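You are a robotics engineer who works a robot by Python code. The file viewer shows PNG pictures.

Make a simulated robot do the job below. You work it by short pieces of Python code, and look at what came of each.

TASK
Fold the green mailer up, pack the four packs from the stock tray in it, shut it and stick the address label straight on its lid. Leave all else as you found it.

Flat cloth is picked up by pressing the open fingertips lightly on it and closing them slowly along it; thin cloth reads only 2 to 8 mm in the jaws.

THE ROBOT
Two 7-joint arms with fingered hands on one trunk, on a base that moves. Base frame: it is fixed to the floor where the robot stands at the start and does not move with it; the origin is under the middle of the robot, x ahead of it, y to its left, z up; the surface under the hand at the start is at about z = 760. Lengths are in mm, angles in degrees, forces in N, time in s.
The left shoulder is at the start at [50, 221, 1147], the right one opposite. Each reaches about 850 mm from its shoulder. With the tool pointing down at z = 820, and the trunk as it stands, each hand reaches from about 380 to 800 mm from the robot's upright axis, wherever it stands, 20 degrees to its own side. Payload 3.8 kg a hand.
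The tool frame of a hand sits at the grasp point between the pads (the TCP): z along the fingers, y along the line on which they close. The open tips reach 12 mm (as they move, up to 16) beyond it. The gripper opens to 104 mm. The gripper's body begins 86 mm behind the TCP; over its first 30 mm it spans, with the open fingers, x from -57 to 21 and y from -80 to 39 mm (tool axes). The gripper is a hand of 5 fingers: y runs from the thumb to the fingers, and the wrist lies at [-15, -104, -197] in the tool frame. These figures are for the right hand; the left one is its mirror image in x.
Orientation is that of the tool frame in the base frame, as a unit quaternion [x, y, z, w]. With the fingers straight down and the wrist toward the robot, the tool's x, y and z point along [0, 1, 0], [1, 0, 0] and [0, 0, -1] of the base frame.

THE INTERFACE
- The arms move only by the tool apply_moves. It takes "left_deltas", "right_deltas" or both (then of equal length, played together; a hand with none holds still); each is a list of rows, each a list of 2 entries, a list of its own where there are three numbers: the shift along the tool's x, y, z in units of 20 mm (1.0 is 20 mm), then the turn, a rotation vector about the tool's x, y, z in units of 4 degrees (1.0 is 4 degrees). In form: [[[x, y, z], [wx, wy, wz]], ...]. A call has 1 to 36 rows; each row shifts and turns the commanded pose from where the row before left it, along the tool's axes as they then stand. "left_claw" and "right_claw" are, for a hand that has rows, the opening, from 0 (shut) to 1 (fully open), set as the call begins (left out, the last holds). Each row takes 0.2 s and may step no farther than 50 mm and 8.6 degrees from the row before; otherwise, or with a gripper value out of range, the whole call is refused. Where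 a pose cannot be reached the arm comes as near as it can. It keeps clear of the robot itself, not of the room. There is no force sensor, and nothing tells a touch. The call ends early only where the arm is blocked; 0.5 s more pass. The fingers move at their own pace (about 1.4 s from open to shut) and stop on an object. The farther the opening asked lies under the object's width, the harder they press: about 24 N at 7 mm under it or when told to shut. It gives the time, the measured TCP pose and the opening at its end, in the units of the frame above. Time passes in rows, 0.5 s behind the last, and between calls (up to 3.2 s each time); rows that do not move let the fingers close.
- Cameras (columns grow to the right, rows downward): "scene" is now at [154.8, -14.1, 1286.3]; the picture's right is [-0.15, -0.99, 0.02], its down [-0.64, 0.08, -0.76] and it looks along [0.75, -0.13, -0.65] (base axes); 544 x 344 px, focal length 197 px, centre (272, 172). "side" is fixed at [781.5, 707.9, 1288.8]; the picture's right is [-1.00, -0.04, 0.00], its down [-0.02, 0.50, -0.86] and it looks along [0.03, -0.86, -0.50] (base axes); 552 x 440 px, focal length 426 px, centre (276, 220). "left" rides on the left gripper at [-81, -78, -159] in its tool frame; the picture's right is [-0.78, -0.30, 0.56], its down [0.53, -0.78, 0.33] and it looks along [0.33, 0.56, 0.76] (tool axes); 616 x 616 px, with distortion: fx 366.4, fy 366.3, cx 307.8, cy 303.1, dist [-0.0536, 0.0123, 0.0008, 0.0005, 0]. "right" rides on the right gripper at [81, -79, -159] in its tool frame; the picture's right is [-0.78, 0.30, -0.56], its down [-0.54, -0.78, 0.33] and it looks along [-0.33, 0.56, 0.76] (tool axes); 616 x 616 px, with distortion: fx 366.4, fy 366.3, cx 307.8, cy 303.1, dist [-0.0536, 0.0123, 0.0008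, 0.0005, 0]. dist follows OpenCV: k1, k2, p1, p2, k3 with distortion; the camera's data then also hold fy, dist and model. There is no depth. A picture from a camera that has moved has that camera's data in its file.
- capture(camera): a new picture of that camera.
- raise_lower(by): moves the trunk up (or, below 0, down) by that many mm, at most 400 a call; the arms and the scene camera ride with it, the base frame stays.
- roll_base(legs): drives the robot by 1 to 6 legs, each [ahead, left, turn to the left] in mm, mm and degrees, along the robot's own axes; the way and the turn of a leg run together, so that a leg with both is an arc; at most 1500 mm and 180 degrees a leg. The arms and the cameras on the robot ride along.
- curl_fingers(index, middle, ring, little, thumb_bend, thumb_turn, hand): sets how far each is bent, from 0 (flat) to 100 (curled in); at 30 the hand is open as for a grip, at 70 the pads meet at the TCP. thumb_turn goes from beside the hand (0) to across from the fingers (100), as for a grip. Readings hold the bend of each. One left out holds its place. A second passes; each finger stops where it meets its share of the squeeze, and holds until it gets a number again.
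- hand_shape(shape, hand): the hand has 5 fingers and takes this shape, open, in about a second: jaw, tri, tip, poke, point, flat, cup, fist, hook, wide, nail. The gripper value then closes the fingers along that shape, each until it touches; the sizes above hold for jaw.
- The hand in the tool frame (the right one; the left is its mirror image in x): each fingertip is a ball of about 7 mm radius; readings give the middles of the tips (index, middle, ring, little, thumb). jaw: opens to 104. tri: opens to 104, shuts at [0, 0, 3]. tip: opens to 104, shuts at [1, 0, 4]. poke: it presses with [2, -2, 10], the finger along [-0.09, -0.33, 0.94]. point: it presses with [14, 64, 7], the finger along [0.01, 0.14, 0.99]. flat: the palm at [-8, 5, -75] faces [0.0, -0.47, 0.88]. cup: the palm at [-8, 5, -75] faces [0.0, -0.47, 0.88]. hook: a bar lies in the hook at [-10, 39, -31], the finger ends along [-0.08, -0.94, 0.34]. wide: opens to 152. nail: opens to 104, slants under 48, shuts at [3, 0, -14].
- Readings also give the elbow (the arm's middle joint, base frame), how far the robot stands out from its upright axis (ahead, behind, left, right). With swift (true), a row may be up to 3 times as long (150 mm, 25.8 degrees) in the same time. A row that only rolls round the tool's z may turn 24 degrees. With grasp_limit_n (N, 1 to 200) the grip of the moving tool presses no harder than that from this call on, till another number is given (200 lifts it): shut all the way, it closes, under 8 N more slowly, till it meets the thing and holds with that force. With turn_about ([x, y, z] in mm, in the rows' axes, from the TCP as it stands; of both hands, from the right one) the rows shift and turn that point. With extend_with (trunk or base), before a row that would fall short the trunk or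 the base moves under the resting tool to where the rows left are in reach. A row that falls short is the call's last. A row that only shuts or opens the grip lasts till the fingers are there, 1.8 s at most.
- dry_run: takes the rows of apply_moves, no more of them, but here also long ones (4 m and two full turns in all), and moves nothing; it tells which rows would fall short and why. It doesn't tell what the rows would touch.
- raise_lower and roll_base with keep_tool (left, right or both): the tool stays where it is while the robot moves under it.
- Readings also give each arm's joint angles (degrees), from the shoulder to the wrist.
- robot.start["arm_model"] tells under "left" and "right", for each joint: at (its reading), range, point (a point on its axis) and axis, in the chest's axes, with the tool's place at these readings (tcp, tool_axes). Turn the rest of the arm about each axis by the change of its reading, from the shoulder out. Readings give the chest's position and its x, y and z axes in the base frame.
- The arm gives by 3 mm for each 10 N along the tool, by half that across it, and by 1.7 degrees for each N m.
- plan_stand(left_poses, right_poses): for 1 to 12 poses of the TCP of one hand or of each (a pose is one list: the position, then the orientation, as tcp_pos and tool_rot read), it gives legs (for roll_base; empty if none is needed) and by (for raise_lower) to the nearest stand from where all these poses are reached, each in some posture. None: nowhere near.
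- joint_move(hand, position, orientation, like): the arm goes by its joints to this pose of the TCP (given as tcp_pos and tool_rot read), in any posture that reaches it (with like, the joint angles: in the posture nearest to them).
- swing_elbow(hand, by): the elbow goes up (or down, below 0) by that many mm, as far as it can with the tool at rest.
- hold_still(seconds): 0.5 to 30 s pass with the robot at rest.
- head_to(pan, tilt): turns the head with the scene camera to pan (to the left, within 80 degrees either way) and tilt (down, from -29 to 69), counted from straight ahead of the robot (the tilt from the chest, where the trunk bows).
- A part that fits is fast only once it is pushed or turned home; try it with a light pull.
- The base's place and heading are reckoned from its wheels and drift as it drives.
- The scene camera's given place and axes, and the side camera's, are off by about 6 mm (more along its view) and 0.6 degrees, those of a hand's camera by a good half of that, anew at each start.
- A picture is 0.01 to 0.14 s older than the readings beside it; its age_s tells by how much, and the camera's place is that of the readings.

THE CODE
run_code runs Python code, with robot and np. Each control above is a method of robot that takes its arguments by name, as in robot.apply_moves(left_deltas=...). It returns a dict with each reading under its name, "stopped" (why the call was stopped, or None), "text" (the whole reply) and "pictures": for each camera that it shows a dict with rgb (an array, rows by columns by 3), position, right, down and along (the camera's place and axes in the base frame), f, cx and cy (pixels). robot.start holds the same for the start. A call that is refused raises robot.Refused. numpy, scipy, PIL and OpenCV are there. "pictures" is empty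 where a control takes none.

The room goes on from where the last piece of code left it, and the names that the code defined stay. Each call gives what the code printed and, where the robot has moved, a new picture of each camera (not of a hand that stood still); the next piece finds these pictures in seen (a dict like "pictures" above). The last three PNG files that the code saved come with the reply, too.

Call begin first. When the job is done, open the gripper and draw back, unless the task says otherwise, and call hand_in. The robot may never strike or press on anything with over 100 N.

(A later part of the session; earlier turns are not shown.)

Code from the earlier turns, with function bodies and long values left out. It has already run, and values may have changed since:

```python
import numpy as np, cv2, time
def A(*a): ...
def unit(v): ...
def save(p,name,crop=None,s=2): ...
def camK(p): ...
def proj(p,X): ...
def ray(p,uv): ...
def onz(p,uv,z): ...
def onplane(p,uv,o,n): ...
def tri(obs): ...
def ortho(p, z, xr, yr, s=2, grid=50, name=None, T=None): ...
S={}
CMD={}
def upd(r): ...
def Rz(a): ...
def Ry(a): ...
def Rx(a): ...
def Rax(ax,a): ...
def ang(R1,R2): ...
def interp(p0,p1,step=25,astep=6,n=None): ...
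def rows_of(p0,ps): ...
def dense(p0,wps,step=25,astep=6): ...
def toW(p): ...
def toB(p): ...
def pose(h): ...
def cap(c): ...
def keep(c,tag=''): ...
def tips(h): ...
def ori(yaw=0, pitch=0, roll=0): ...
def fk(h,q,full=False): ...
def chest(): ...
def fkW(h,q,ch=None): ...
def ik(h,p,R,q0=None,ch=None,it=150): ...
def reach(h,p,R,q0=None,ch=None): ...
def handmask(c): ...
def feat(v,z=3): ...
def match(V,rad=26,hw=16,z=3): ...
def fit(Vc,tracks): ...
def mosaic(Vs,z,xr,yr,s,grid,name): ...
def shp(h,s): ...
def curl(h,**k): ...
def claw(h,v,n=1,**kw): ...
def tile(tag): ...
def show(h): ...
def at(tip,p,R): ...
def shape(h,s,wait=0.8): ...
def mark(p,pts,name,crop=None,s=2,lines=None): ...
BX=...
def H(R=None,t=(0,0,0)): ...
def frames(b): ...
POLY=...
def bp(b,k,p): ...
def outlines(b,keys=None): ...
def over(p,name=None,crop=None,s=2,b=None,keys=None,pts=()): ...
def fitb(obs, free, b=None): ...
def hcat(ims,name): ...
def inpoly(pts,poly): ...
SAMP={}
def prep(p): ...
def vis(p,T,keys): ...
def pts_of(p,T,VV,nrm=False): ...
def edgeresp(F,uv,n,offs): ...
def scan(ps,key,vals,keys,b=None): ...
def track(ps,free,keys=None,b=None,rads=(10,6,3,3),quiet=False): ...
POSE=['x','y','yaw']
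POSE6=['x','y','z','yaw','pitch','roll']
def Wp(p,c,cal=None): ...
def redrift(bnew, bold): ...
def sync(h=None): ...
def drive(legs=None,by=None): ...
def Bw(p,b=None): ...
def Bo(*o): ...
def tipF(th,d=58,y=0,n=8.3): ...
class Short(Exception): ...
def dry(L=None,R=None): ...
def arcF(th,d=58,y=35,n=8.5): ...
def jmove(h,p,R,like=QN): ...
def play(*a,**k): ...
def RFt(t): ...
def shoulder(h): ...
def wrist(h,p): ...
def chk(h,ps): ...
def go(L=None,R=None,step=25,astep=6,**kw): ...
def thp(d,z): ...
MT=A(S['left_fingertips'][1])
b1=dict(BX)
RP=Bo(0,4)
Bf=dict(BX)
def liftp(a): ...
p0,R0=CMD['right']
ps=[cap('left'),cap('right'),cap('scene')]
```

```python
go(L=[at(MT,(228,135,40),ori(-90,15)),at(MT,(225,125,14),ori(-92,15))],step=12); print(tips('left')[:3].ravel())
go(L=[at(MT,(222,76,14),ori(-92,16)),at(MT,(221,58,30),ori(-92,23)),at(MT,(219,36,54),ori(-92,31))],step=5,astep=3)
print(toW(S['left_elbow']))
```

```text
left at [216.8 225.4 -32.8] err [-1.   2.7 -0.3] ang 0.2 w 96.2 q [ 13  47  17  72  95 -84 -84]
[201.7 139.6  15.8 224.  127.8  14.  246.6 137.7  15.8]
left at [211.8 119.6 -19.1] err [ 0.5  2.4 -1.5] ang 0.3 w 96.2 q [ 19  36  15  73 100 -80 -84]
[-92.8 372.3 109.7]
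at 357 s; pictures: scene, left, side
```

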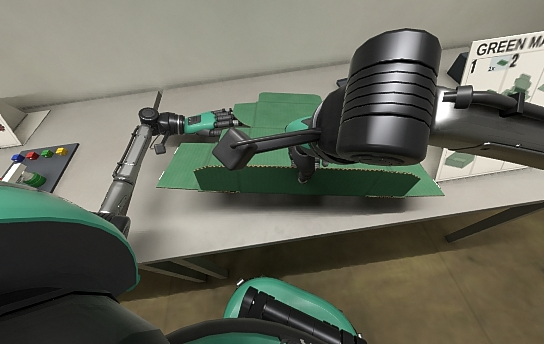

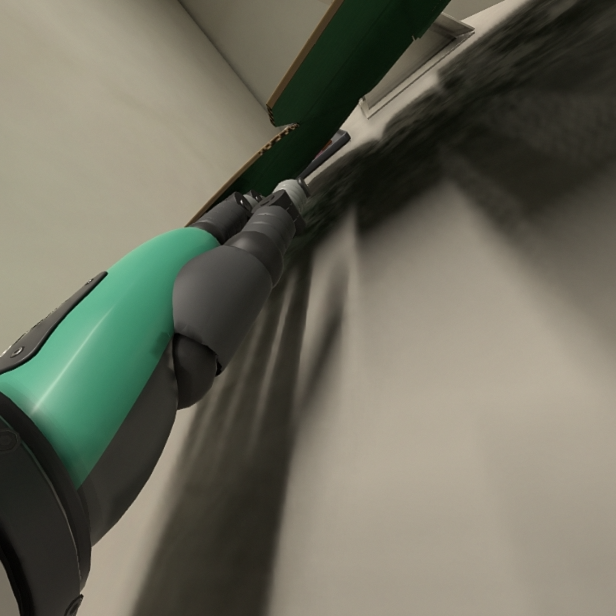

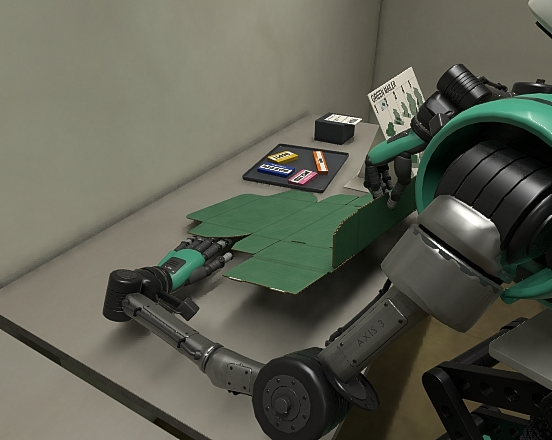

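```python
ps=[cap('side'),cap('right'),cap('scene'),cap('left')]
def pinned(b,pw):
    # keep the front wall's middle at the pinch
    d=pw-bp(b,'F',(-54,8)); b['x']+=d[0]; b['y']+=d[1]; b['z']+=d[2]
t=tips('right'); pw=(t[0]*0.3+t[1]*0.2+t[4]*0.5)
best=None; Fs=[prep(p) for p in ps[:3]]
for yaw in range(-22,-6,2):
  for pit in range(0,16,3):
    for rol in range(-4,16,3):
        c=dict(BX); c.update(yaw=yaw,pitch=pit,roll=rol,B=0,lid=0,F=88); pinned(c,pw); T=frames(c); s=0
        for p,F in zip(ps[:3],Fs):
            VV=[(k,SAMP[k][::2]) for k in ('iL','SL','eBL','dL','T','dR','eFL')]; uv,n=pts_of(p,T,VV,True); s+=np.minimum(edgeresp(F,uv,n,A([-3,-1.5,0,1.5,3])).max(1),0.5).sum()
        if best is None or s>best[0]: best=(s,c)
BX.update(best[1]); track(ps,POSE6+['F','B','lid','dL'],rads=(8,5,3,3))
print(bp(BX,'T',(72,0)),bp(BX,'dL',(68,68)),bp(BX,'dL',(123,68)),bp(BX,'iL',(73,76)),bp(BX,'iR',(73,-76)),bp(BX,'iR',(-73,-76)),tips('left')[1])
hcat([over(ps[0],None,(130,150,440,360),2.4),over(ps[2],None,(130,60,470,240),2.6)],'a.png')
```

```text
{'x': -30.2, 'y': -45.6, 'z': 91.9, 'yaw': -12.9, 'pitch': 12.3, 'roll': 6.5, 'F': 83.8, 'B': -1.1, 'lid': 4.0, 'dL': 3.8}
[ 337.5 -131.    19.9] [230.1  79.9  70.3] [282.9  67.5  61.4] [109.3 213.5 107.9] [ -30.7 -336.5   44.8] [-169.8 -304.6   76. ] [218.8  38.5  51.9]
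at 357 s; pictures: a.png
```

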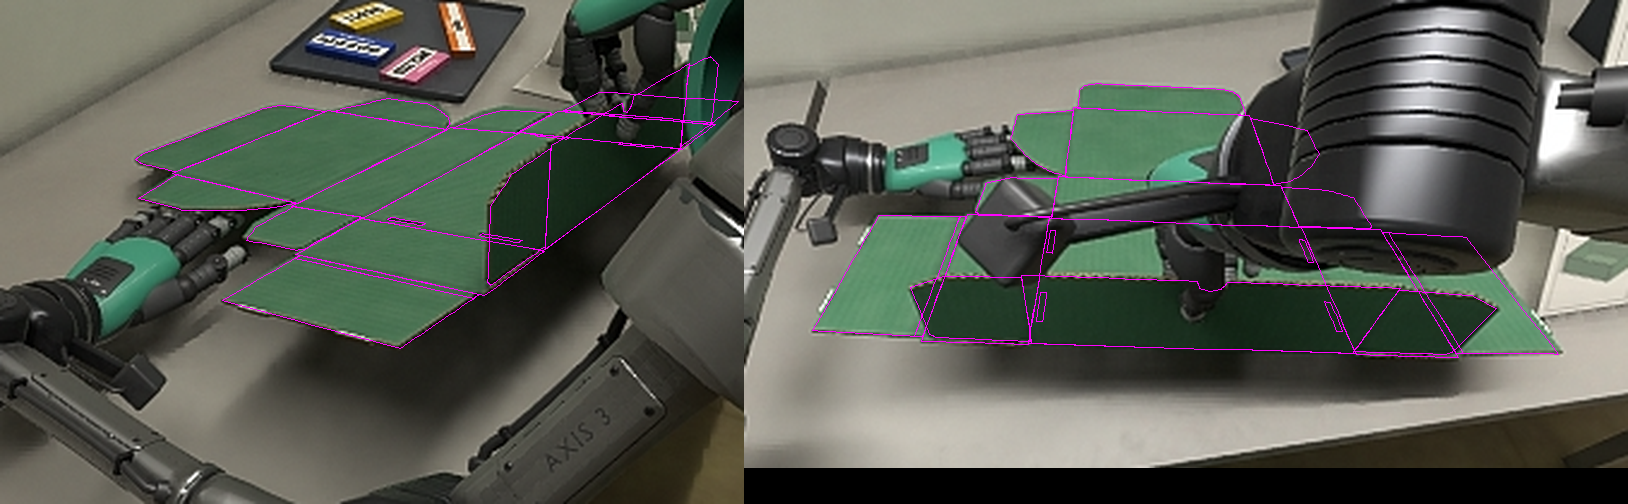

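```python
upd(robot.swing_elbow(hand='left',by=60)); print(toW(S['left_elbow']))
p0,R0=CMD['right']
Lw=[at(MT,(221,32,73),ori(-92,40))]
go(L=Lw,step=4,astep=2); print(toW(S['left_elbow']))
go(R=[(p0+A(0,3,-50),Rz(3)@Ry(-5)@R0),(p0+A(-3,5,-108),Rz(3)@Ry(-14)@R0)],step=8)
ps=[cap('side'),cap('right'),cap('scene'),cap('left')]
def coarse(ps,yaws,pits,rols,keys=('iL','SL','eBL','dL','T','dR','eFL'),**kw):
    t=tips('right'); pw=(t[0]*0.3+t[1]*0.2+t[4]*0.5); best=None; Fs=[prep(p) for p in ps]
    for yaw in yaws:
      for pit in pits:
        for rol in rols:
            c=dict(BX); c.update(yaw=yaw,pitch=pit,roll=rol,**kw); pinned(c,pw); T=frames(c); s=0
            for p,F in zip(ps,Fs):
                VV=[(k,SAMP[k][::2]) for k in keys]; uv,n=pts_of(p,T,VV,True); s+=np.minimum(edgeresp(F,uv,n,A([-3,-1.5,0,1.5,3])).max(1),0.5).sum()
            if best is None or s>best[0]: best=(s,c)
    BX.update(best[1])
coarse(ps[:3],range(-22,-4,2),range(-16,2,2),range(-3,12,3),B=-2,lid=-2,F=90)
track(ps,POSE6+['F','B','lid','dL'],rads=(8,5,3,3))
print(bp(BX,'dL',(68,68)),bp(BX,'dL',(123,68)),bp(BX,'F',(0,120)),bp(BX,'F',(0,-120)),tips('left')[1])
hcat([over(ps[0],None,(130,150,440,360),2.4),over(ps[2],None,(130,60,470,240),2.6)],'a.png')
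```

```text
[-70.4 420.5 165.1]
left at [212.6 104.8 -10.9] err [-0.2  3.8 -0.5] ang 0.4 w 96.2 q [ 19  49  -4  68 130 -69 -96]
[-72.1 407.7 147.6]
right at [-97.4 -18.   61.4] err [1.4 3.8 2.3] ang 0.3 w 0.0 q [ 79  29 -94 136  21 -78  72]
{'x': -15.6, 'y': -42.1, 'z': 25.0, 'yaw': -9.9, 'pitch': -15.2, 'roll': 0.9, 'F': 91.6, 'B': -0.8, 'lid': 2.1, 'dL': 3.1}
[228.2 100.5  90.7] [280.1  91.5 106.2] [-71.1  89.3   5.8] [-111.2 -147.3    2.3] [219.7  36.5  73.1]
at 363 s; pictures: scene, right, left, side, a.png
```

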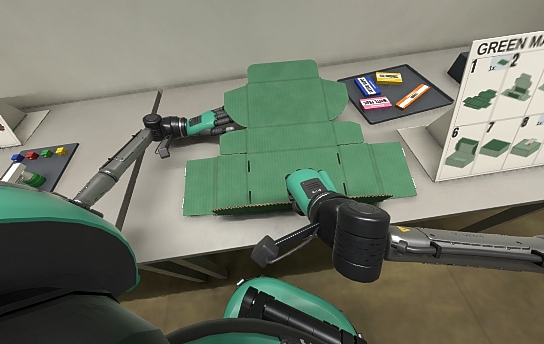

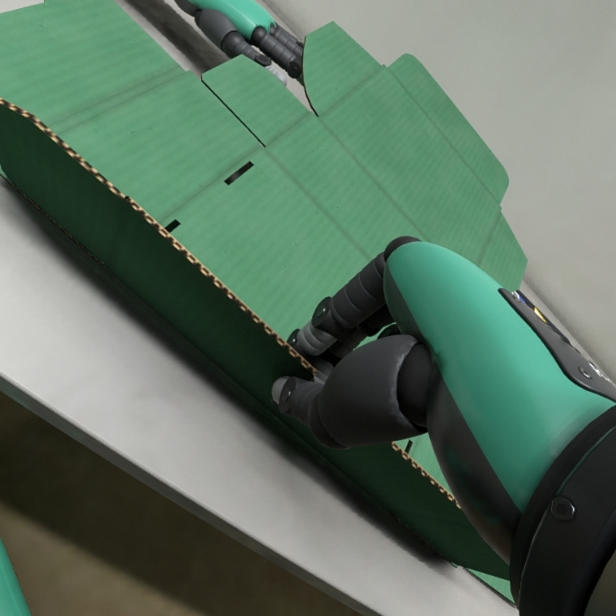

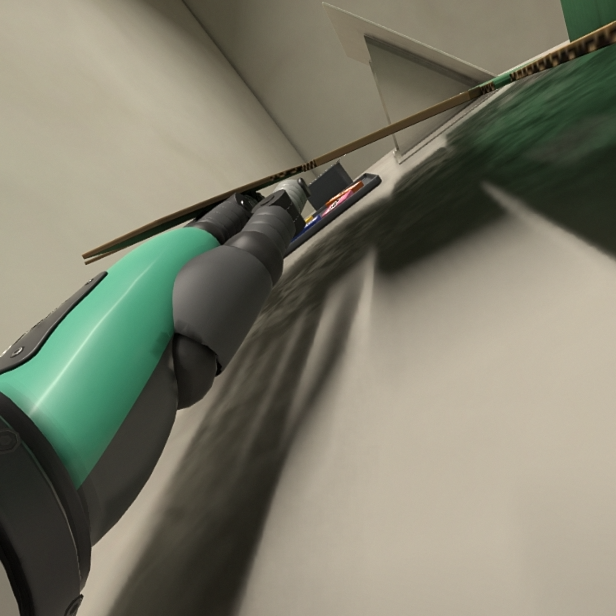

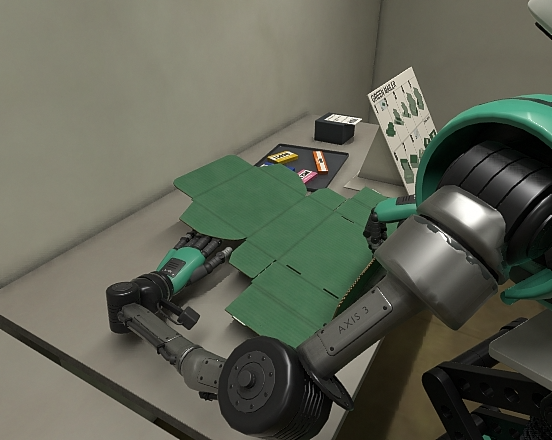

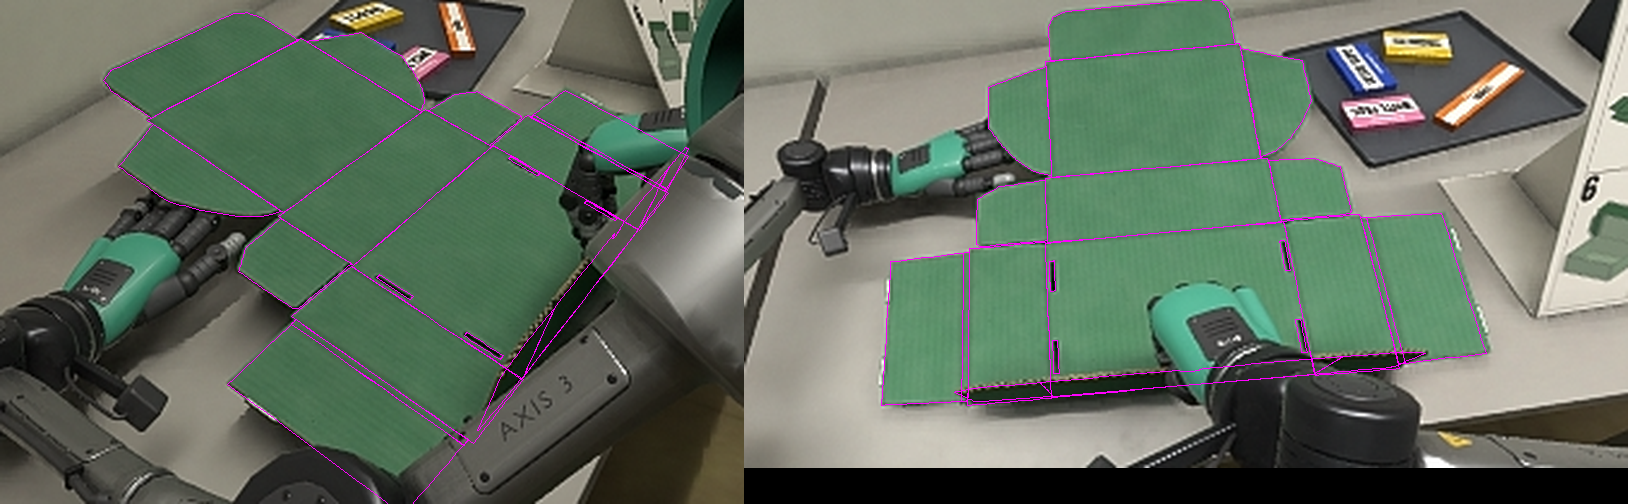

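```python
claw('right',0.5,2)
p0,R0=CMD['right']; hF=bp(BX,'F',(0,0)); Bf=dict(BX); c_=hF+Rz(BX['yaw'])@A(79.5,0,0); Bf.update(x=c_[0],y=c_[1],z=1.3,pitch=0,roll=0)
RH=Bo(42)
go(R=[(p0+A(0,0,45),R0),(Bw((-30,-10,125),Bf),Bo(20,5)),(Bw((-2,-12,120),Bf),RH)],step=12)
shape('right','jaw')
go(R=[(Bw((-2,-12,60),Bf),RH)],step=12)
go(R=[(Bw((0,-12,8.5),Bf),RH)],step=5); show('right')
BX.update(Bf); BX.update(B=27,lid=10,dL=10)
ps=[cap('side'),cap('right'),cap('scene'),cap('left')]
BK=['B','lid','T','dL','dR','eBL','eBR']; NB=[k for k in POLY if k not in BK]
track(ps,POSE+['F'],NB); scan(ps,'B',np.arange(15,40,2),['eBL','eBR']); scan(ps,'lid',np.arange(0,25,2),['T','dR']); track(ps,POSE+['F','B','lid','dL'])
hcat([over(ps[0],None,(130,130,440,360),2.2),over(ps[2],None,(130,30,470,240),2.4)],'a.png'); print(tips('left'))
```

```text
right at [-13.8 -51.2 120.9] err [3.1 2.9 0.9] ang 0.3 w 52.5 q [ 90  26 -82 111  70 -62  18]
right jaw [[5.7, 57.9, 3.6], [-10.3, 58.8, 4.0], [-26.9, 59.9, -0.6], [-42.0, 53.7, -16.6], [0.6, -58.7, 2.2]]
right at [-13.9 -53.   60.1] err [3.  1.1 0.1] ang 0.3 w 99.0 q [ 85  26 -86 109  64 -56  18]
right at [-12.  -52.3  12.9] err [2.9 2.1 4.4] ang 1.1 w 98.8 q [ 80  26 -89 106  58 -51  17]
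right cmd [-14.9 -54.4   8.5] act [-12.  -52.3  12.9] tipz [10.3 10.  14.7 30.7  9.6] bend [30.0, 30.0, 30.0, 33.0, 34.0, 97.0]
{'x': -20.0, 'y': -46.4, 'yaw': -8.6, 'F': 88.4}
{'x': -19.9, 'y': -45.1, 'yaw': -8.7, 'F': 88.4, 'B': 28.1, 'lid': 7.4, 'dL': 5.5}
[[201.   48.2  67. ]
 [221.9  36.   66.7]
 [242.9  44.3  64.9]
 [266.3  68.2  65.8]
 [169.5  93.   60.3]]
at 375 s; pictures: scene, right, side, a.png
```

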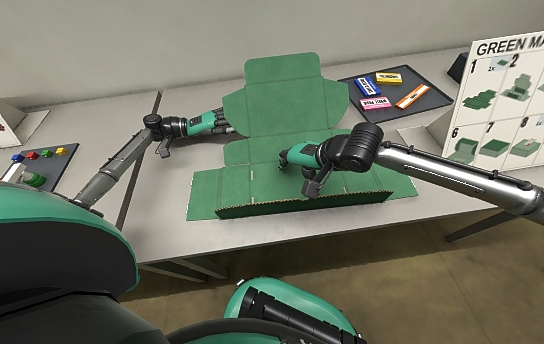

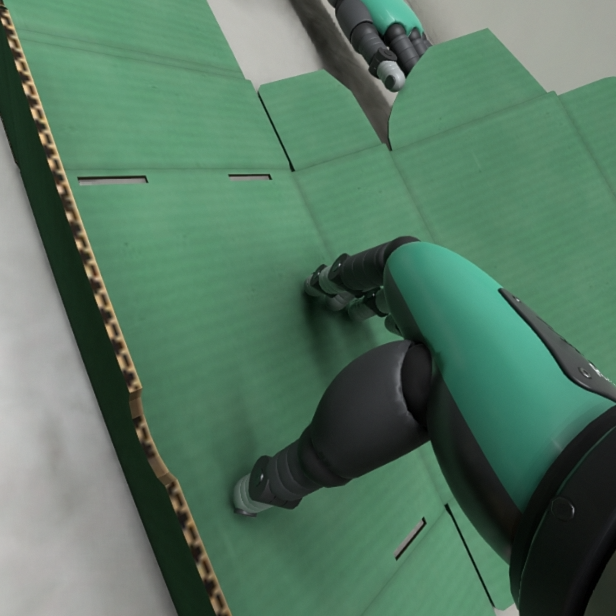

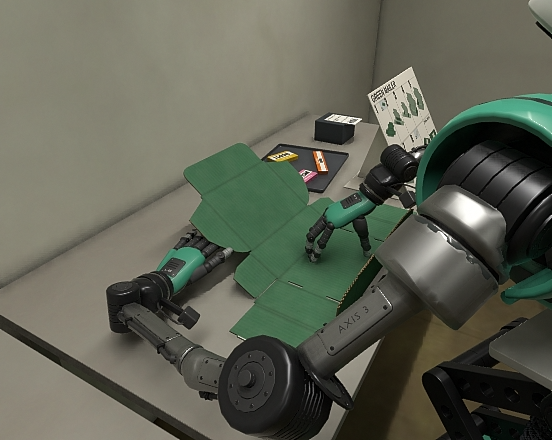

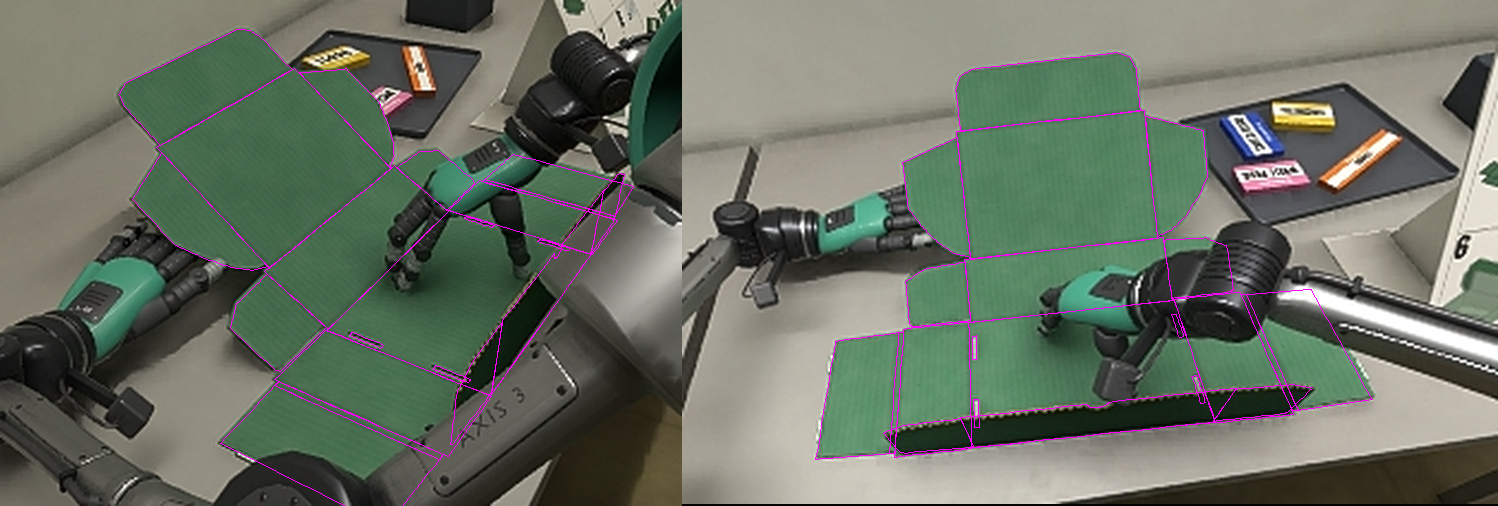

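```python
def lidpose(B,lid=9,a=100,y=88,rel=15,rmax=68,pitch=38,yaw=-88):
    c=dict(BX); c.update(B=B,lid=lid); phi=B+lid; rho=min(phi-rel,rmax); r=np.radians(phi-rho)
    n=9+22*np.sin(r)
    return at(MT,bp(c,'lid',(a,y,-n)),Rz(BX['yaw'])@Ry(-rho)@ori(yaw,pitch))
def simulate(h,ps,every=1):
    q=A(S[h+'_joint angles']); p0=CMD[h]
    for i,w in enumerate(ps):
        for p in interp(p0,w,30,8): q,e=ik(h,p[0],p[1],q)
        p0=w; J=fkW(h,q)[2]
        if i%every==0 or i==len(ps)-1: print(np.round(w[0]),'e %.0f'%e,'q',np.round(q).astype(int),'el',np.round(J[3]),'wr',np.round(J[5]),'cam',np.round(w[0]+w[1]@A(-81 if h=='left' else 81,-78,-159)))
Lw=[lidpose(B) for B in (32,40,50,60,70,80,90)]
simulate('left',Lw); dry(L=Lw)
```

```text
[256.  74.  19.] e 0 q [  27   46   -5   67  124  -68 -116] el [-56. 382. 147.] wr [254. 280. 104.] cam [169. 245.  50.]
[252.  74.  43.] e 0 q [  21   48    0   75  125  -65 -120] el [-69. 399. 147.] wr [239. 283. 123.] cam [162. 246.  59.]
[242.  76.  72.] e 0 q [  14   48    6   85  125  -61 -126] el [-87. 416. 145.] wr [216. 286. 143.] cam [151. 248.  67.]
[227.  78.  99.] e 0 q [   7   47   13   93  125  -58 -132] el [-108.  429.  140.] wr [190. 290. 159.] cam [139. 250.  74.]
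[208.  81. 123.] e 0 q [   0   44   19  101  124  -57 -139] el [-133.  437.  132.] wr [162. 295. 170.] cam [126. 252.  79.]
[184.  85. 135.] e 0 q [  -6   42   24  108  123  -55 -141] el [-157.  446.  128.] wr [134. 299. 177.] cam [105. 255.  84.]
[156.  89. 139.] e 0 q [ -12   40   28  115  122  -55 -140] el [-181.  455.  128.] wr [107. 303. 180.] cam [ 77. 259.  88.]
every row is in reach
at 375 s; pictures: scene, side
```

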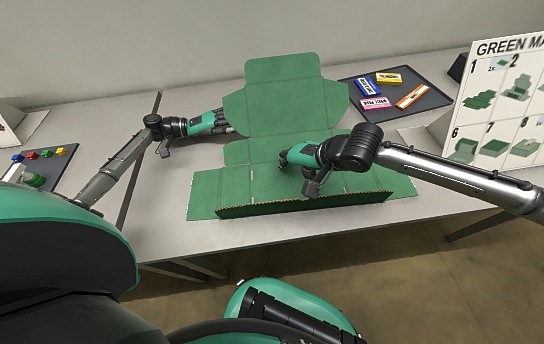

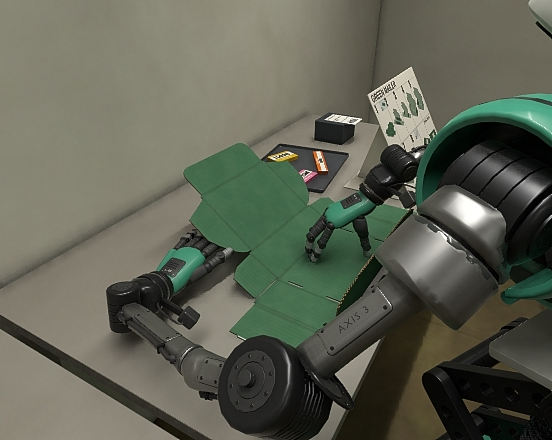

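```python
go(L=[lidpose(B) for B in (32,40,50,60,70,78,85)],step=6,astep=3); show('right'); print(toW(S['left_elbow']))
ps=[cap('side'),cap('right'),cap('scene'),cap('left')]
def fitback(ps,Bs,lids=range(-10,30,3)):
    track(ps,POSE+['F'],NB,quiet=True); scan(ps,'B',np.array(Bs),['eBL','eBR']); scan(ps,'lid',np.array(lids),['T','dR','dL','lid']); track(ps,POSE+['F','B','lid','dL'])
fitback(ps,range(70,100,2))
hcat([over(ps[0],None,(130,100,440,360),2.0),over(ps[2],None,(130,0,470,240),2.2)],'a.png')
```

```text
left at [193.   85.8 132.3] err [-1.1  2.6  1. ] ang 0.3 w 0.0 q [  -3   41   24  106  122  -58 -140]
left at [171.2  91.1 138. ] err [0.9 4.3 0.4] ang 0.3 w 0.0 q [  -9   40   27  112  122  -56 -140]
right cmd [-14.9 -54.4   8.5] act [-13.5 -52.7  11.8] tipz [ 9.2  9.7 13.7 32.7  9.8] bend [30.0, 29.0, 30.0, 32.0, 34.0, 97.0]
[-170.   445.6  125.2]
{'x': -17.7, 'y': -47.6, 'yaw': -7.0, 'F': 86.0, 'B': 82.7, 'lid': 12.2, 'dL': 9.4}
at 385 s; pictures: scene, left, side, a.png
```

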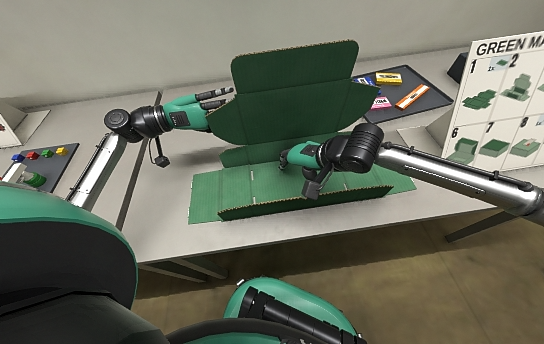

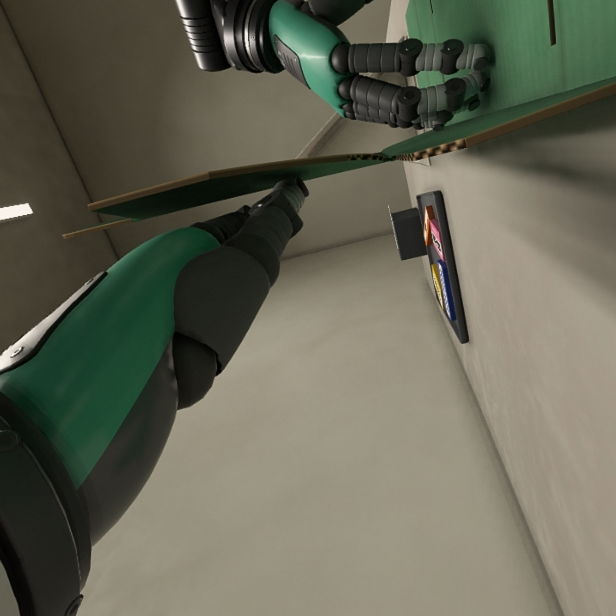

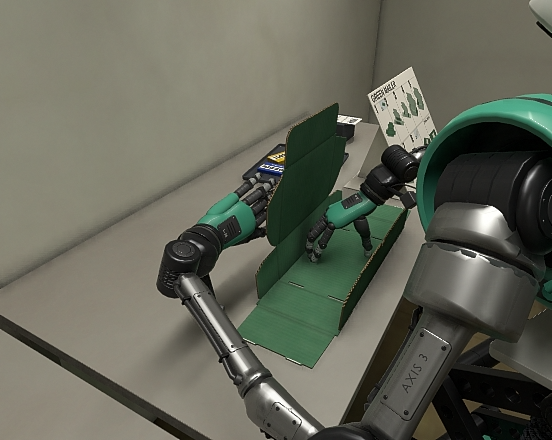

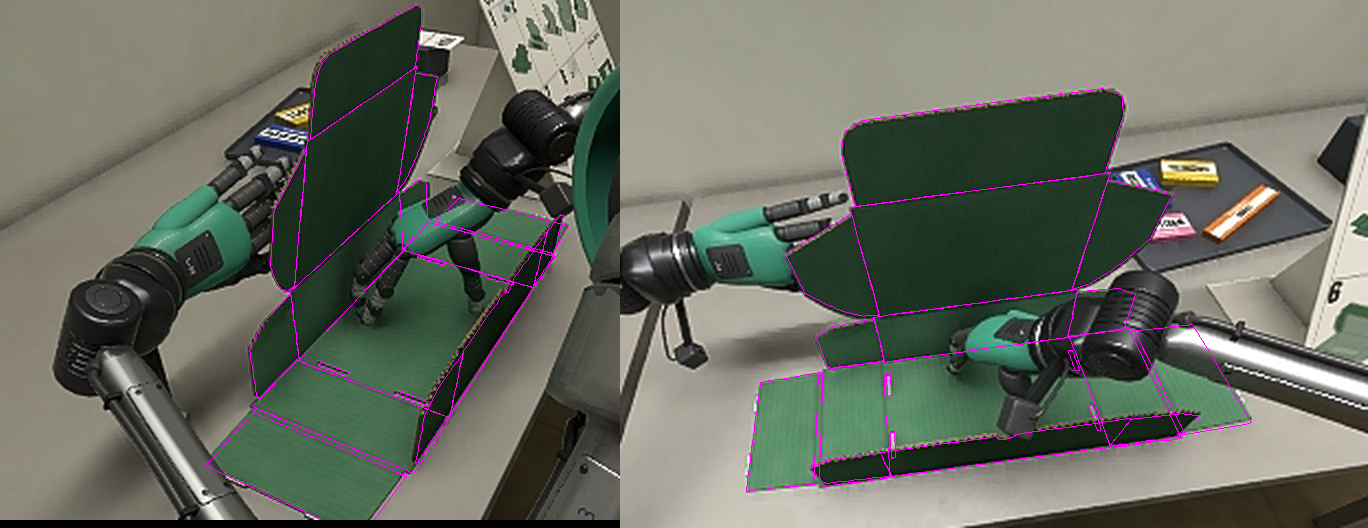

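```python
go(L=[lidpose(B,lid=l) for B,l in ((75,8),(62,4),(50,0),(45,0))],step=10,astep=4,quiet=True)
ps=[cap('side'),cap('right'),cap('scene'),cap('left')]; fitback(ps,range(36,70,2))
RH2=Bo(15)
Rw=[(Bw((0,-12,40)),RH),(Bw((-5,-15,115)),RH),(Bw((-10,-235,115)),RH2),(Bw((-8,-240,24)),RH2)]
simulate('right',Rw)
go(R=Rw[:3],step=15); shape('right','jaw')
ps=[cap('side'),cap('right'),cap('scene'),cap('left')]; fitback(ps,range(36,70,2))
```

```text
{'x': -15.4, 'y': -49.3, 'yaw': -6.0, 'F': 86.1, 'B': 50.0, 'lid': 3.9, 'dL': 3.9}
[-17. -61.  40.] e 0 q [ 83  28 -87 109  62 -54  17] el [-347. -344.  248.] wr [ -97. -129.  237.] cam [-126.  -34.  199.]
[-22. -64. 115.] e 0 q [ 89  29 -82 113  70 -61  17] el [-345. -352.  281.] wr [-102. -132.  312.] cam [-131.  -37.  274.]
[ -50. -282.  115.] e 0 q [ 87  55 -77 111  75 -57  13] el [-469. -395.  294.] wr [-151. -313.  312.] cam [-140. -214.  274.]
[ -49. -287.   24.] e 0 q [ 79  53 -82 106  67 -47  12] el [-468. -389.  264.] wr [-149. -318.  221.] cam [-138. -219.  183.]
right at [ -46.6 -281.8  117.6] err [3.4 0.2 2.6] ang 0.4 w 97.4 q [ 87  54 -77 110  75 -58  13]
right jaw [[5.7, 57.9, 3.6], [-10.8, 59.1, 3.5], [-26.9, 59.9, -0.6], [-42.6, 56.0, -18.9], [0.3, -58.8, 0.3]]
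{'x': -14.8, 'y': -49.4, 'yaw': -6.1, 'F': 85.4, 'B': 50.3, 'lid': 3.7, 'dL': 4.2}
at 401 s; pictures: scene, right, left, side
```

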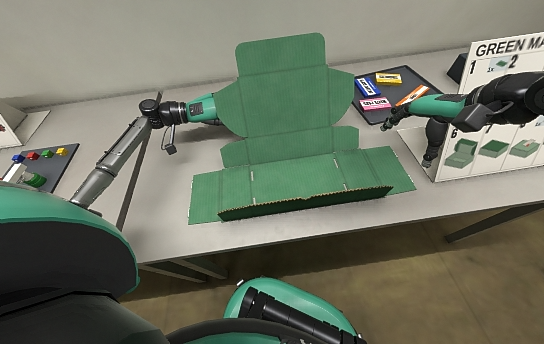

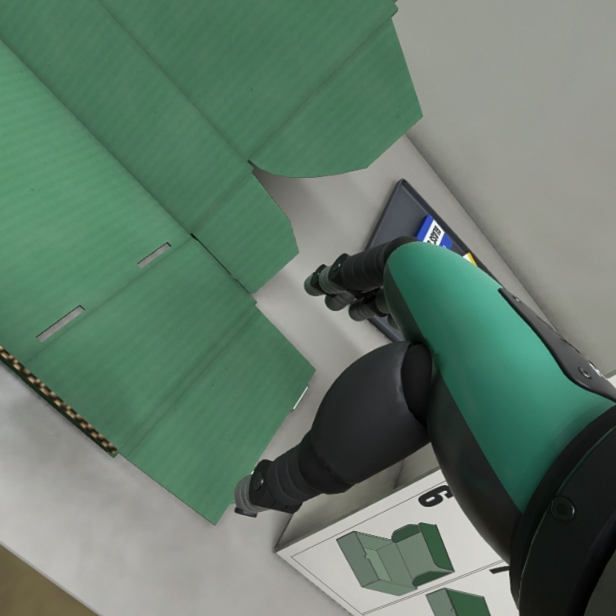

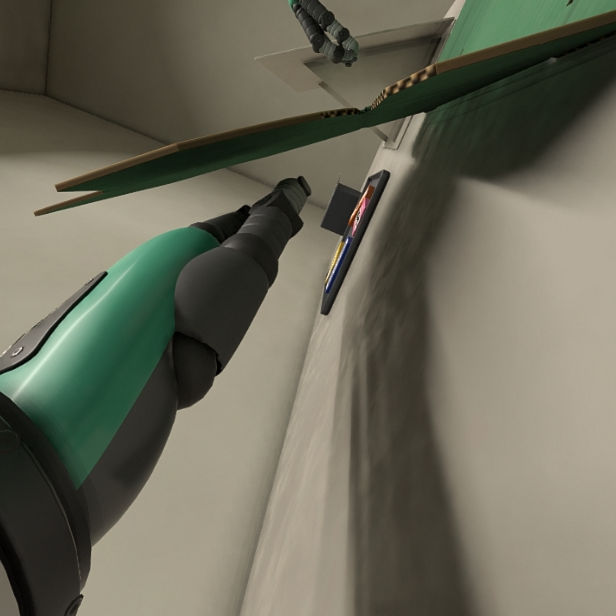

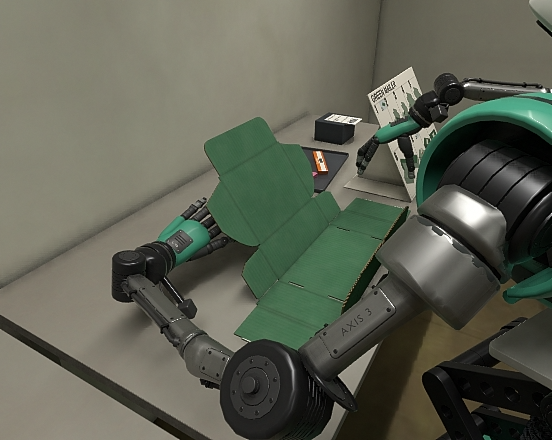

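```python
RH2=Bo(15)
go(R=[(Bw((-10,-240,24)),RH2)],step=12); go(R=[(Bw((-10,-240,7)),RH2)],step=4); show('right')
def lp2(B,lid=12): return lidpose(B,lid=lid,a=100,y=80,rel=18,rmax=112,pitch=36,yaw=-92)
Lw=[lp2(B,l) for B,l in ((50,2),(60,6),(70,9),(80,12),(90,12),(100,12),(110,12),(118,12),(125,12))]
simulate('left',Lw); dry(L=Lw); print(shoulder('left'))
```

```text
right at [ -50.  -285.6   24.5] err [0.3 1.4 0.5] ang 0.3 w 97.4 q [ 79  54 -82 106  68 -48  12]
right at [ -46.5 -286.6   13.6] err [3.7 0.3 6.6] ang 1.1 w 96.5 q [ 78  53 -82 106  66 -45  12]
right cmd [ -50.3 -286.9    7. ] act [ -46.5 -286.6   13.6] tipz [10.9 11.2 15.4 33.8 12.3] bend [30.0, 31.0, 30.0, 31.0, 35.0, 97.0]
[241.  79.  61.] e 0 q [  16   52    2   84  123  -61 -114] el [-73. 420. 160.] wr [226. 281. 154.] cam [150. 249.  87.]
[227.  80.  95.] e 0 q [   6   52   11   96  122  -55 -122] el [-99. 442. 158.] wr [190. 285. 177.] cam [132. 251.  95.]
[206.  83. 125.] e 0 q [  -4   48   20  106  120  -52 -130] el [-130.  453.  148.] wr [152. 289. 192.] cam [114. 253.  99.]
[179.  85. 149.] e 0 q [ -10   42   27  116  117  -50 -140] el [-167.  455.  133.] wr [113. 293. 198.] cam [ 96. 255. 100.]
[152.  88. 164.] e 0 q [ -15   36   31  123  115  -51 -149] el [-202.  452.  120.] wr [ 79. 297. 196.] cam [ 79. 256.  98.]
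[123.  91. 174.] e 0 q [ -19   28   34  128  115  -52 -160] el [-241.  442.  108.] wr [ 45. 301. 189.] cam [ 63. 258.  93.]
[ 92.  95. 179.] e 0 q [ -15   10   37  133  106  -65 -169] el [-290.  373.   70.] wr [ 14. 304. 177.] cam [ 48. 260.  86.]
[ 68.  97. 179.] e 16 q [   8  -20   52  136   88 -101 -169] el [-286.  192.   52.] wr [ -6. 310. 180.] cam [ 36. 261.  78.]
[ 51.  99. 169.] e 23 q [   3  -20   51  138   91 -100 -169] el [-305.  205.   53.] wr [-19. 313. 177.] cam [ 20. 263.  68.]
left hand would fall short: row 8, 9 (row 8: joint 7 at its end (1 is at the shoulder); short by 10.0 mm and 4.0 degrees; another posture of the arm reaches the last pose; with extend_with the robot looks for a place from which the rows are in reach)
[-241.6  256.   335.1]
at 407 s; pictures: scene, right, side
```

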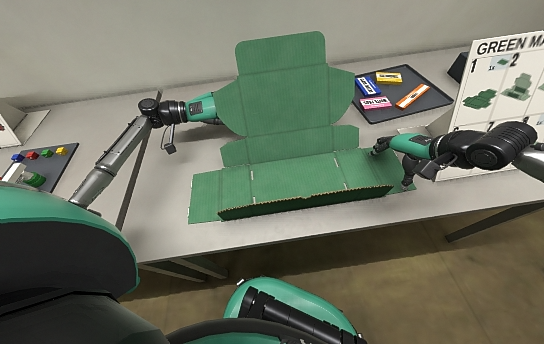

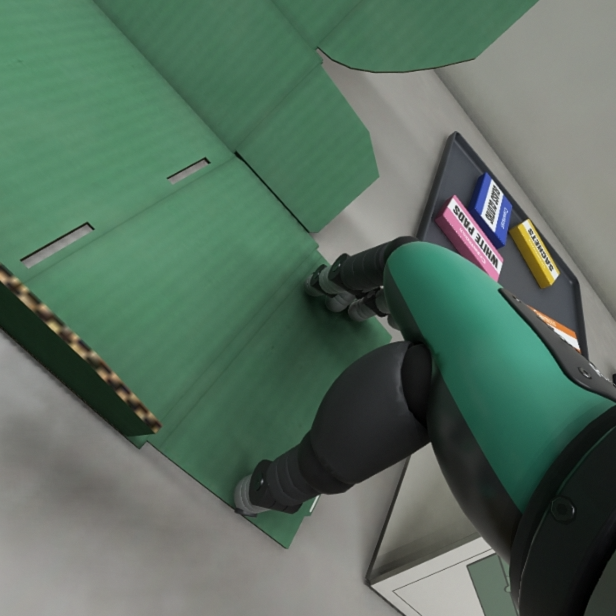

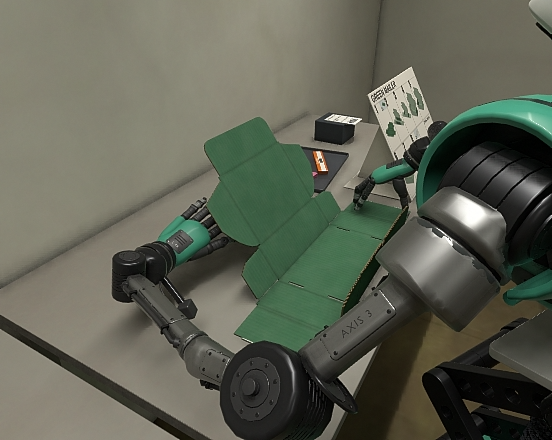

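```python
def lp2(B,lid=12): return lidpose(B,lid=lid,a=100,y=80,rel=18,rmax=84,pitch=38,yaw=-92)
go(L=[lp2(50,0),lp2(55,2)],step=8,astep=4,quiet=True)
curl('left',thumb_turn=85,thumb_bend=65); upd(robot.hold_still(seconds=0.6)); print(S['left_fingertips'])
Lw=[lp2(B,l) for B,l in ((60,6),(70,9),(80,12),(90,12),(100,12),(110,12),(116,12),(121,12))]
if dry(L=Lw):
    go(L=Lw,step=6,astep=3); show('right'); print(toW(S['left_elbow']))
    ps=[cap('side'),cap('right'),cap('scene'),cap('left')]; fitback(ps,range(100,130,2))
    hcat([over(ps[0],None,(130,100,440,360),2.0),over(ps[2],None,(130,30,470,260),2.2)],'a.png')
```

```text
[[-11.0, 92.8, -21.7], [10.2, 103.0, -15.6], [32.2, 97.7, -25.0], [54.7, 76.2, -36.1], [-74.2, -8.4, -24.1]]
every row is in reach
left at [ 86.7  95.9 150.8] err [-2.   3.6  0.1] ang 0.2 w 111.8 q [ -25   26   35  132  115  -54 -153]
left at [ 71.3  97.9 142.7] err [0.9 3.7 0.5] ang 0.2 w 111.9 q [ -28   24   35  134  116  -55 -156]
right cmd [ -50.3 -286.9    7. ] act [ -46.3 -285.6   13.2] tipz [10.5 10.6 14.9 33.2 11.1] bend [30.0, 30.0, 30.0, 31.0, 35.0, 97.0]
[-290.7  450.7  119.1]
{'x': -17.3, 'y': -61.4, 'yaw': -8.6, 'F': 81.6, 'B': 132.9, 'lid': -8.2, 'dL': 4.4}
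at 423 s; pictures: scene, left, side, a.png
```

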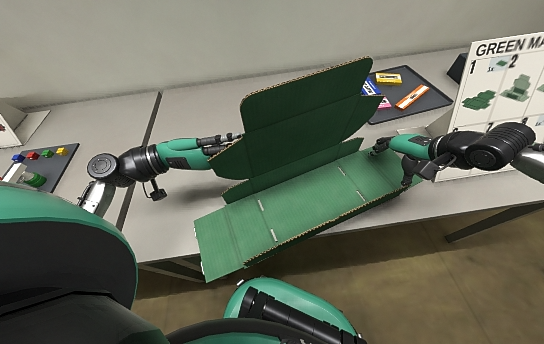

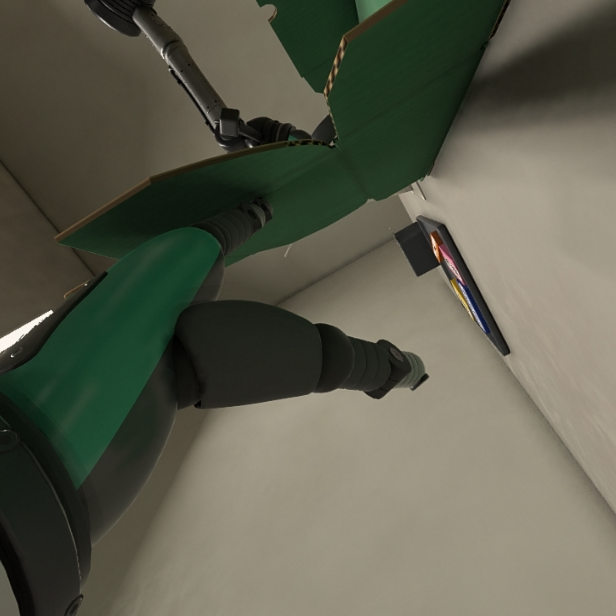

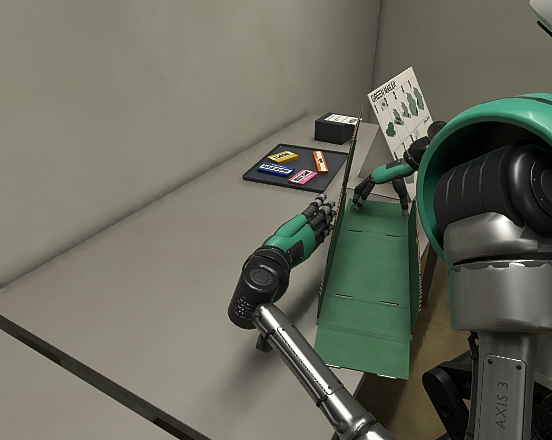

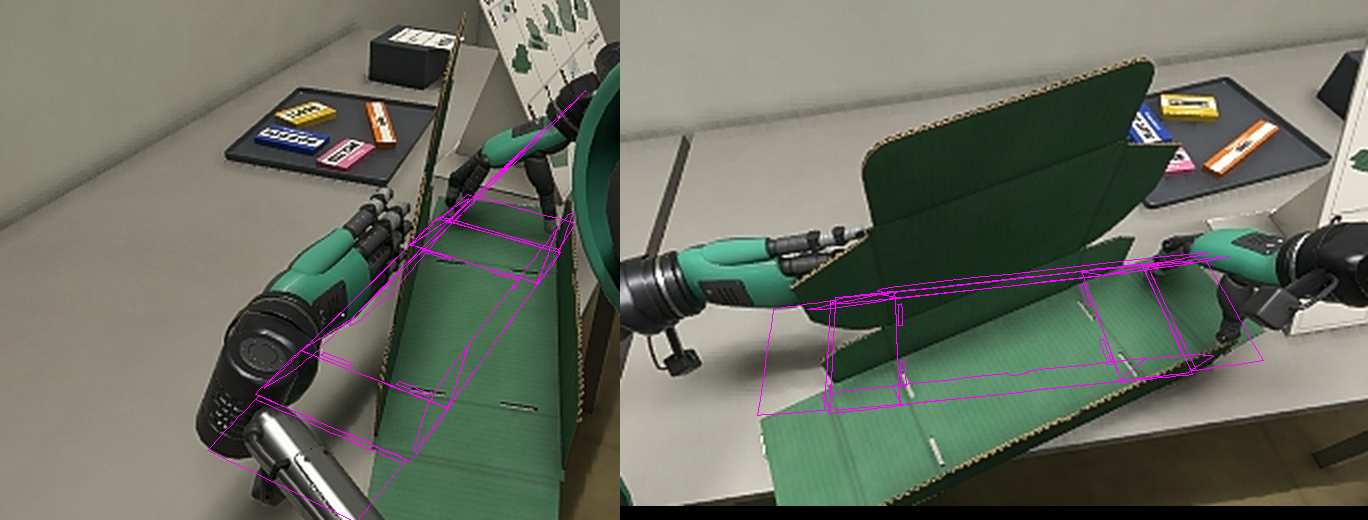

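```python
def search(ps,keys,base=None,**grid):
    import itertools
    Fs=[prep(p) for p in ps]; best=None; names=list(grid)
    for vals in itertools.product(*grid.values()):
        c=dict(BX); c.update(zip(names,map(float,vals)))
        if base: base(c)
        T=frames(c); s=0
        for p,F in zip(ps,Fs):
            VV=[(k,SAMP[k][::2]) for k in keys]; uv,n=pts_of(p,T,VV,True); s+=np.minimum(edgeresp(F,uv,n,A([-3,-1.5,0,1.5,3])).max(1),0.5).sum()
        if best is None or s>best[0]: best=(s,c)
    BX.update(best[1])
BX.update(F=86,B=85,lid=12,dL=8)
sc,sd=ps[2],ps[0]
fitb([(sd,'iL',(73.5,76.5),(313,345)),(sd,'iL',(-73.5,76.5),(409,379)),(sc,'iL',(73.5,76.5),(194,220)),(sc,'iL',(-73.5,76.5),(207,283)),(sd,'base',(41,-118),(357,232)),(sd,'base',(-41,-118),(393,236))],POSE)
track(ps,POSE+['F'],NB); scan(ps,'B',np.arange(70,110,2),['eBL','eBR']); scan(ps,'lid',np.arange(0,25,2),['T','dR','dL']); track(ps,POSE+['F','B','lid','dL'])
hcat([over(ps[0],None,(250,100,460,400),2.0),over(ps[2],None,(130,30,470,300),2.2)],'a.png')
for k,l in (('base',(-79.5,124)),('base',(79.5,124)),('base',(-79.5,-124))): q=bp(BX,k,l); print(q,'edge x',-155+0.1*q[1])
```

```text
{'x': -79.0, 'y': -73.3, 'yaw': 8.9} res [-0.7 11.1 -0.6 -3.   2.9 -1.6  2.2 -2.5  1.8 -2.1  1.6 -1.3]
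{'x': -75.0, 'y': -64.4, 'yaw': 9.8, 'F': 87.3}
{'x': -73.7, 'y': -64.5, 'yaw': 10.1, 'F': 85.8, 'B': 91.1, 'lid': 6.8, 'dL': -0.9}
[-173.7   43.7    1.3] edge x -150.63272527653245
[-17.1  71.4   1.3] edge x -147.85643197740023
[-130.4 -200.5    1.3] edge x -175.05174115396278
at 423 s; pictures: a.png
```

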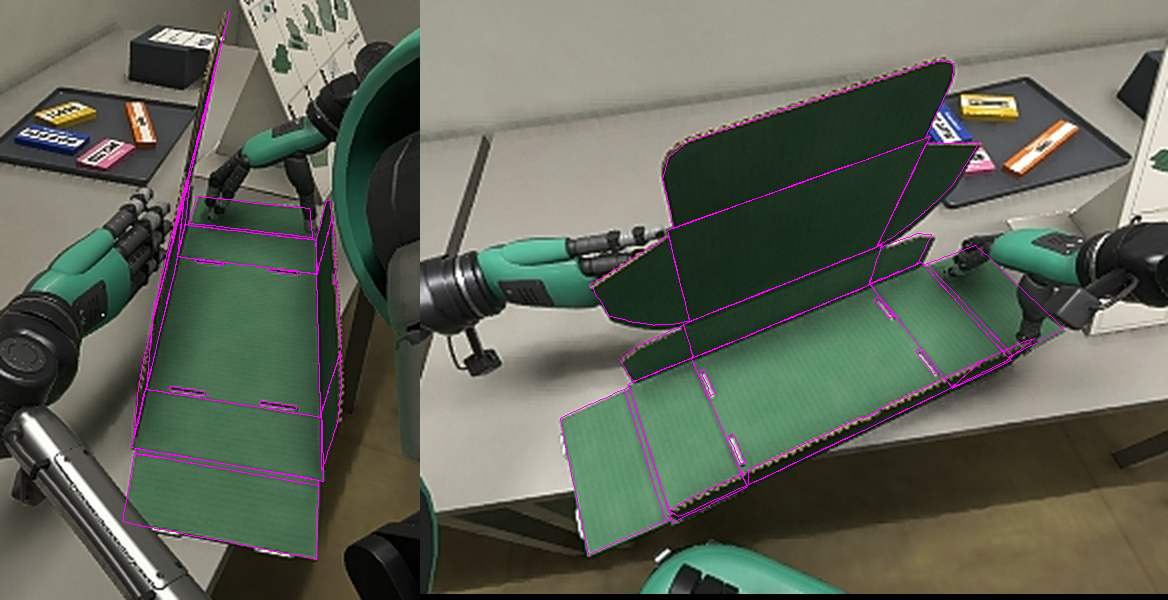

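```python
print(S['left_fingertips'],tips('left'))
def lp3(B,lid): return lidpose(B,lid=lid,a=105,y=95,rel=18,rmax=84,pitch=36,yaw=-105)
Lw=[lp3(85,4),lp3(75,3),lp3(65,2),lp3(54,0)]
w=Lw[-1]; Lw+=[(w[0]+A(25,110,20),w[1]),(A(110,250,170),ori(-60,10))]
simulate('left',Lw)
if dry(L=Lw):
    go(L=Lw[:4],step=10,astep=4); go(L=Lw[4:],step=20)
    go(R=[(CMD['right'][0]+A(0,0,40),RH2),(A(-50,-280,150),RH2)],step=12)
    shape('left','jaw'); shape('right','jaw')
    ps=[cap('side'),cap('right'),cap('scene'),cap('left')]; fitback(ps,range(44,76,2))
```

```text
[[-10.6, 94.8, -21.8], [11.2, 104.3, -16.1], [33.3, 98.5, -23.0], [54.7, 76.2, -36.1], [-45.6, -26.5, -0.7]] [[-11.3  45.7 138.2]
 [-11.6  34.  159.7]
 [-10.3  42.  182.1]
 [ -1.9  66.2 203.8]
 [ 84.7 119.4  96.4]]
[ 75. 134. 167.] e 22 q [ -63   49   62  141  126  -29 -134] el [-242.  544.  276.] wr [ -0. 321. 253.] cam [-44. 288. 158.]
[103. 139. 145.] e 0 q [ -63   53   61  137  122  -29 -119] el [-218.  544.  281.] wr [ 19. 317. 251.] cam [-16. 293. 153.]
[126. 143. 118.] e 0 q [ -58   60   57  127  131  -33 -118] el [-183.  538.  278.] wr [ 63. 325. 232.] cam [ 10. 297. 144.]
[146. 147.  82.] e 0 q [ -53   67   48  115  143  -39 -119] el [-145.  527.  279.] wr [109. 333. 200.] cam [ 38. 302. 127.]
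[171. 257. 102.] e 0 q [ -53   60   58  102  144  -60 -123] el [-178.  535.  269.] wr [134. 443. 220.] cam [ 63. 412. 147.]
[110. 250. 170.] e 0 q [-63  52  83 129 106 -57 -28] el [-222.  546.  291.] wr [ 54. 376. 346.] cam [-12. 300. 313.]
left hand would fall short: row 1 (row 1: joint 4 at its end (1 is at the shoulder); short by 14.0 mm and 7.0 degrees; another posture of the arm reaches the last pose; with extend_with the robot looks for a place from which the rows are in reach)
at 425 s; pictures: scene, side
```

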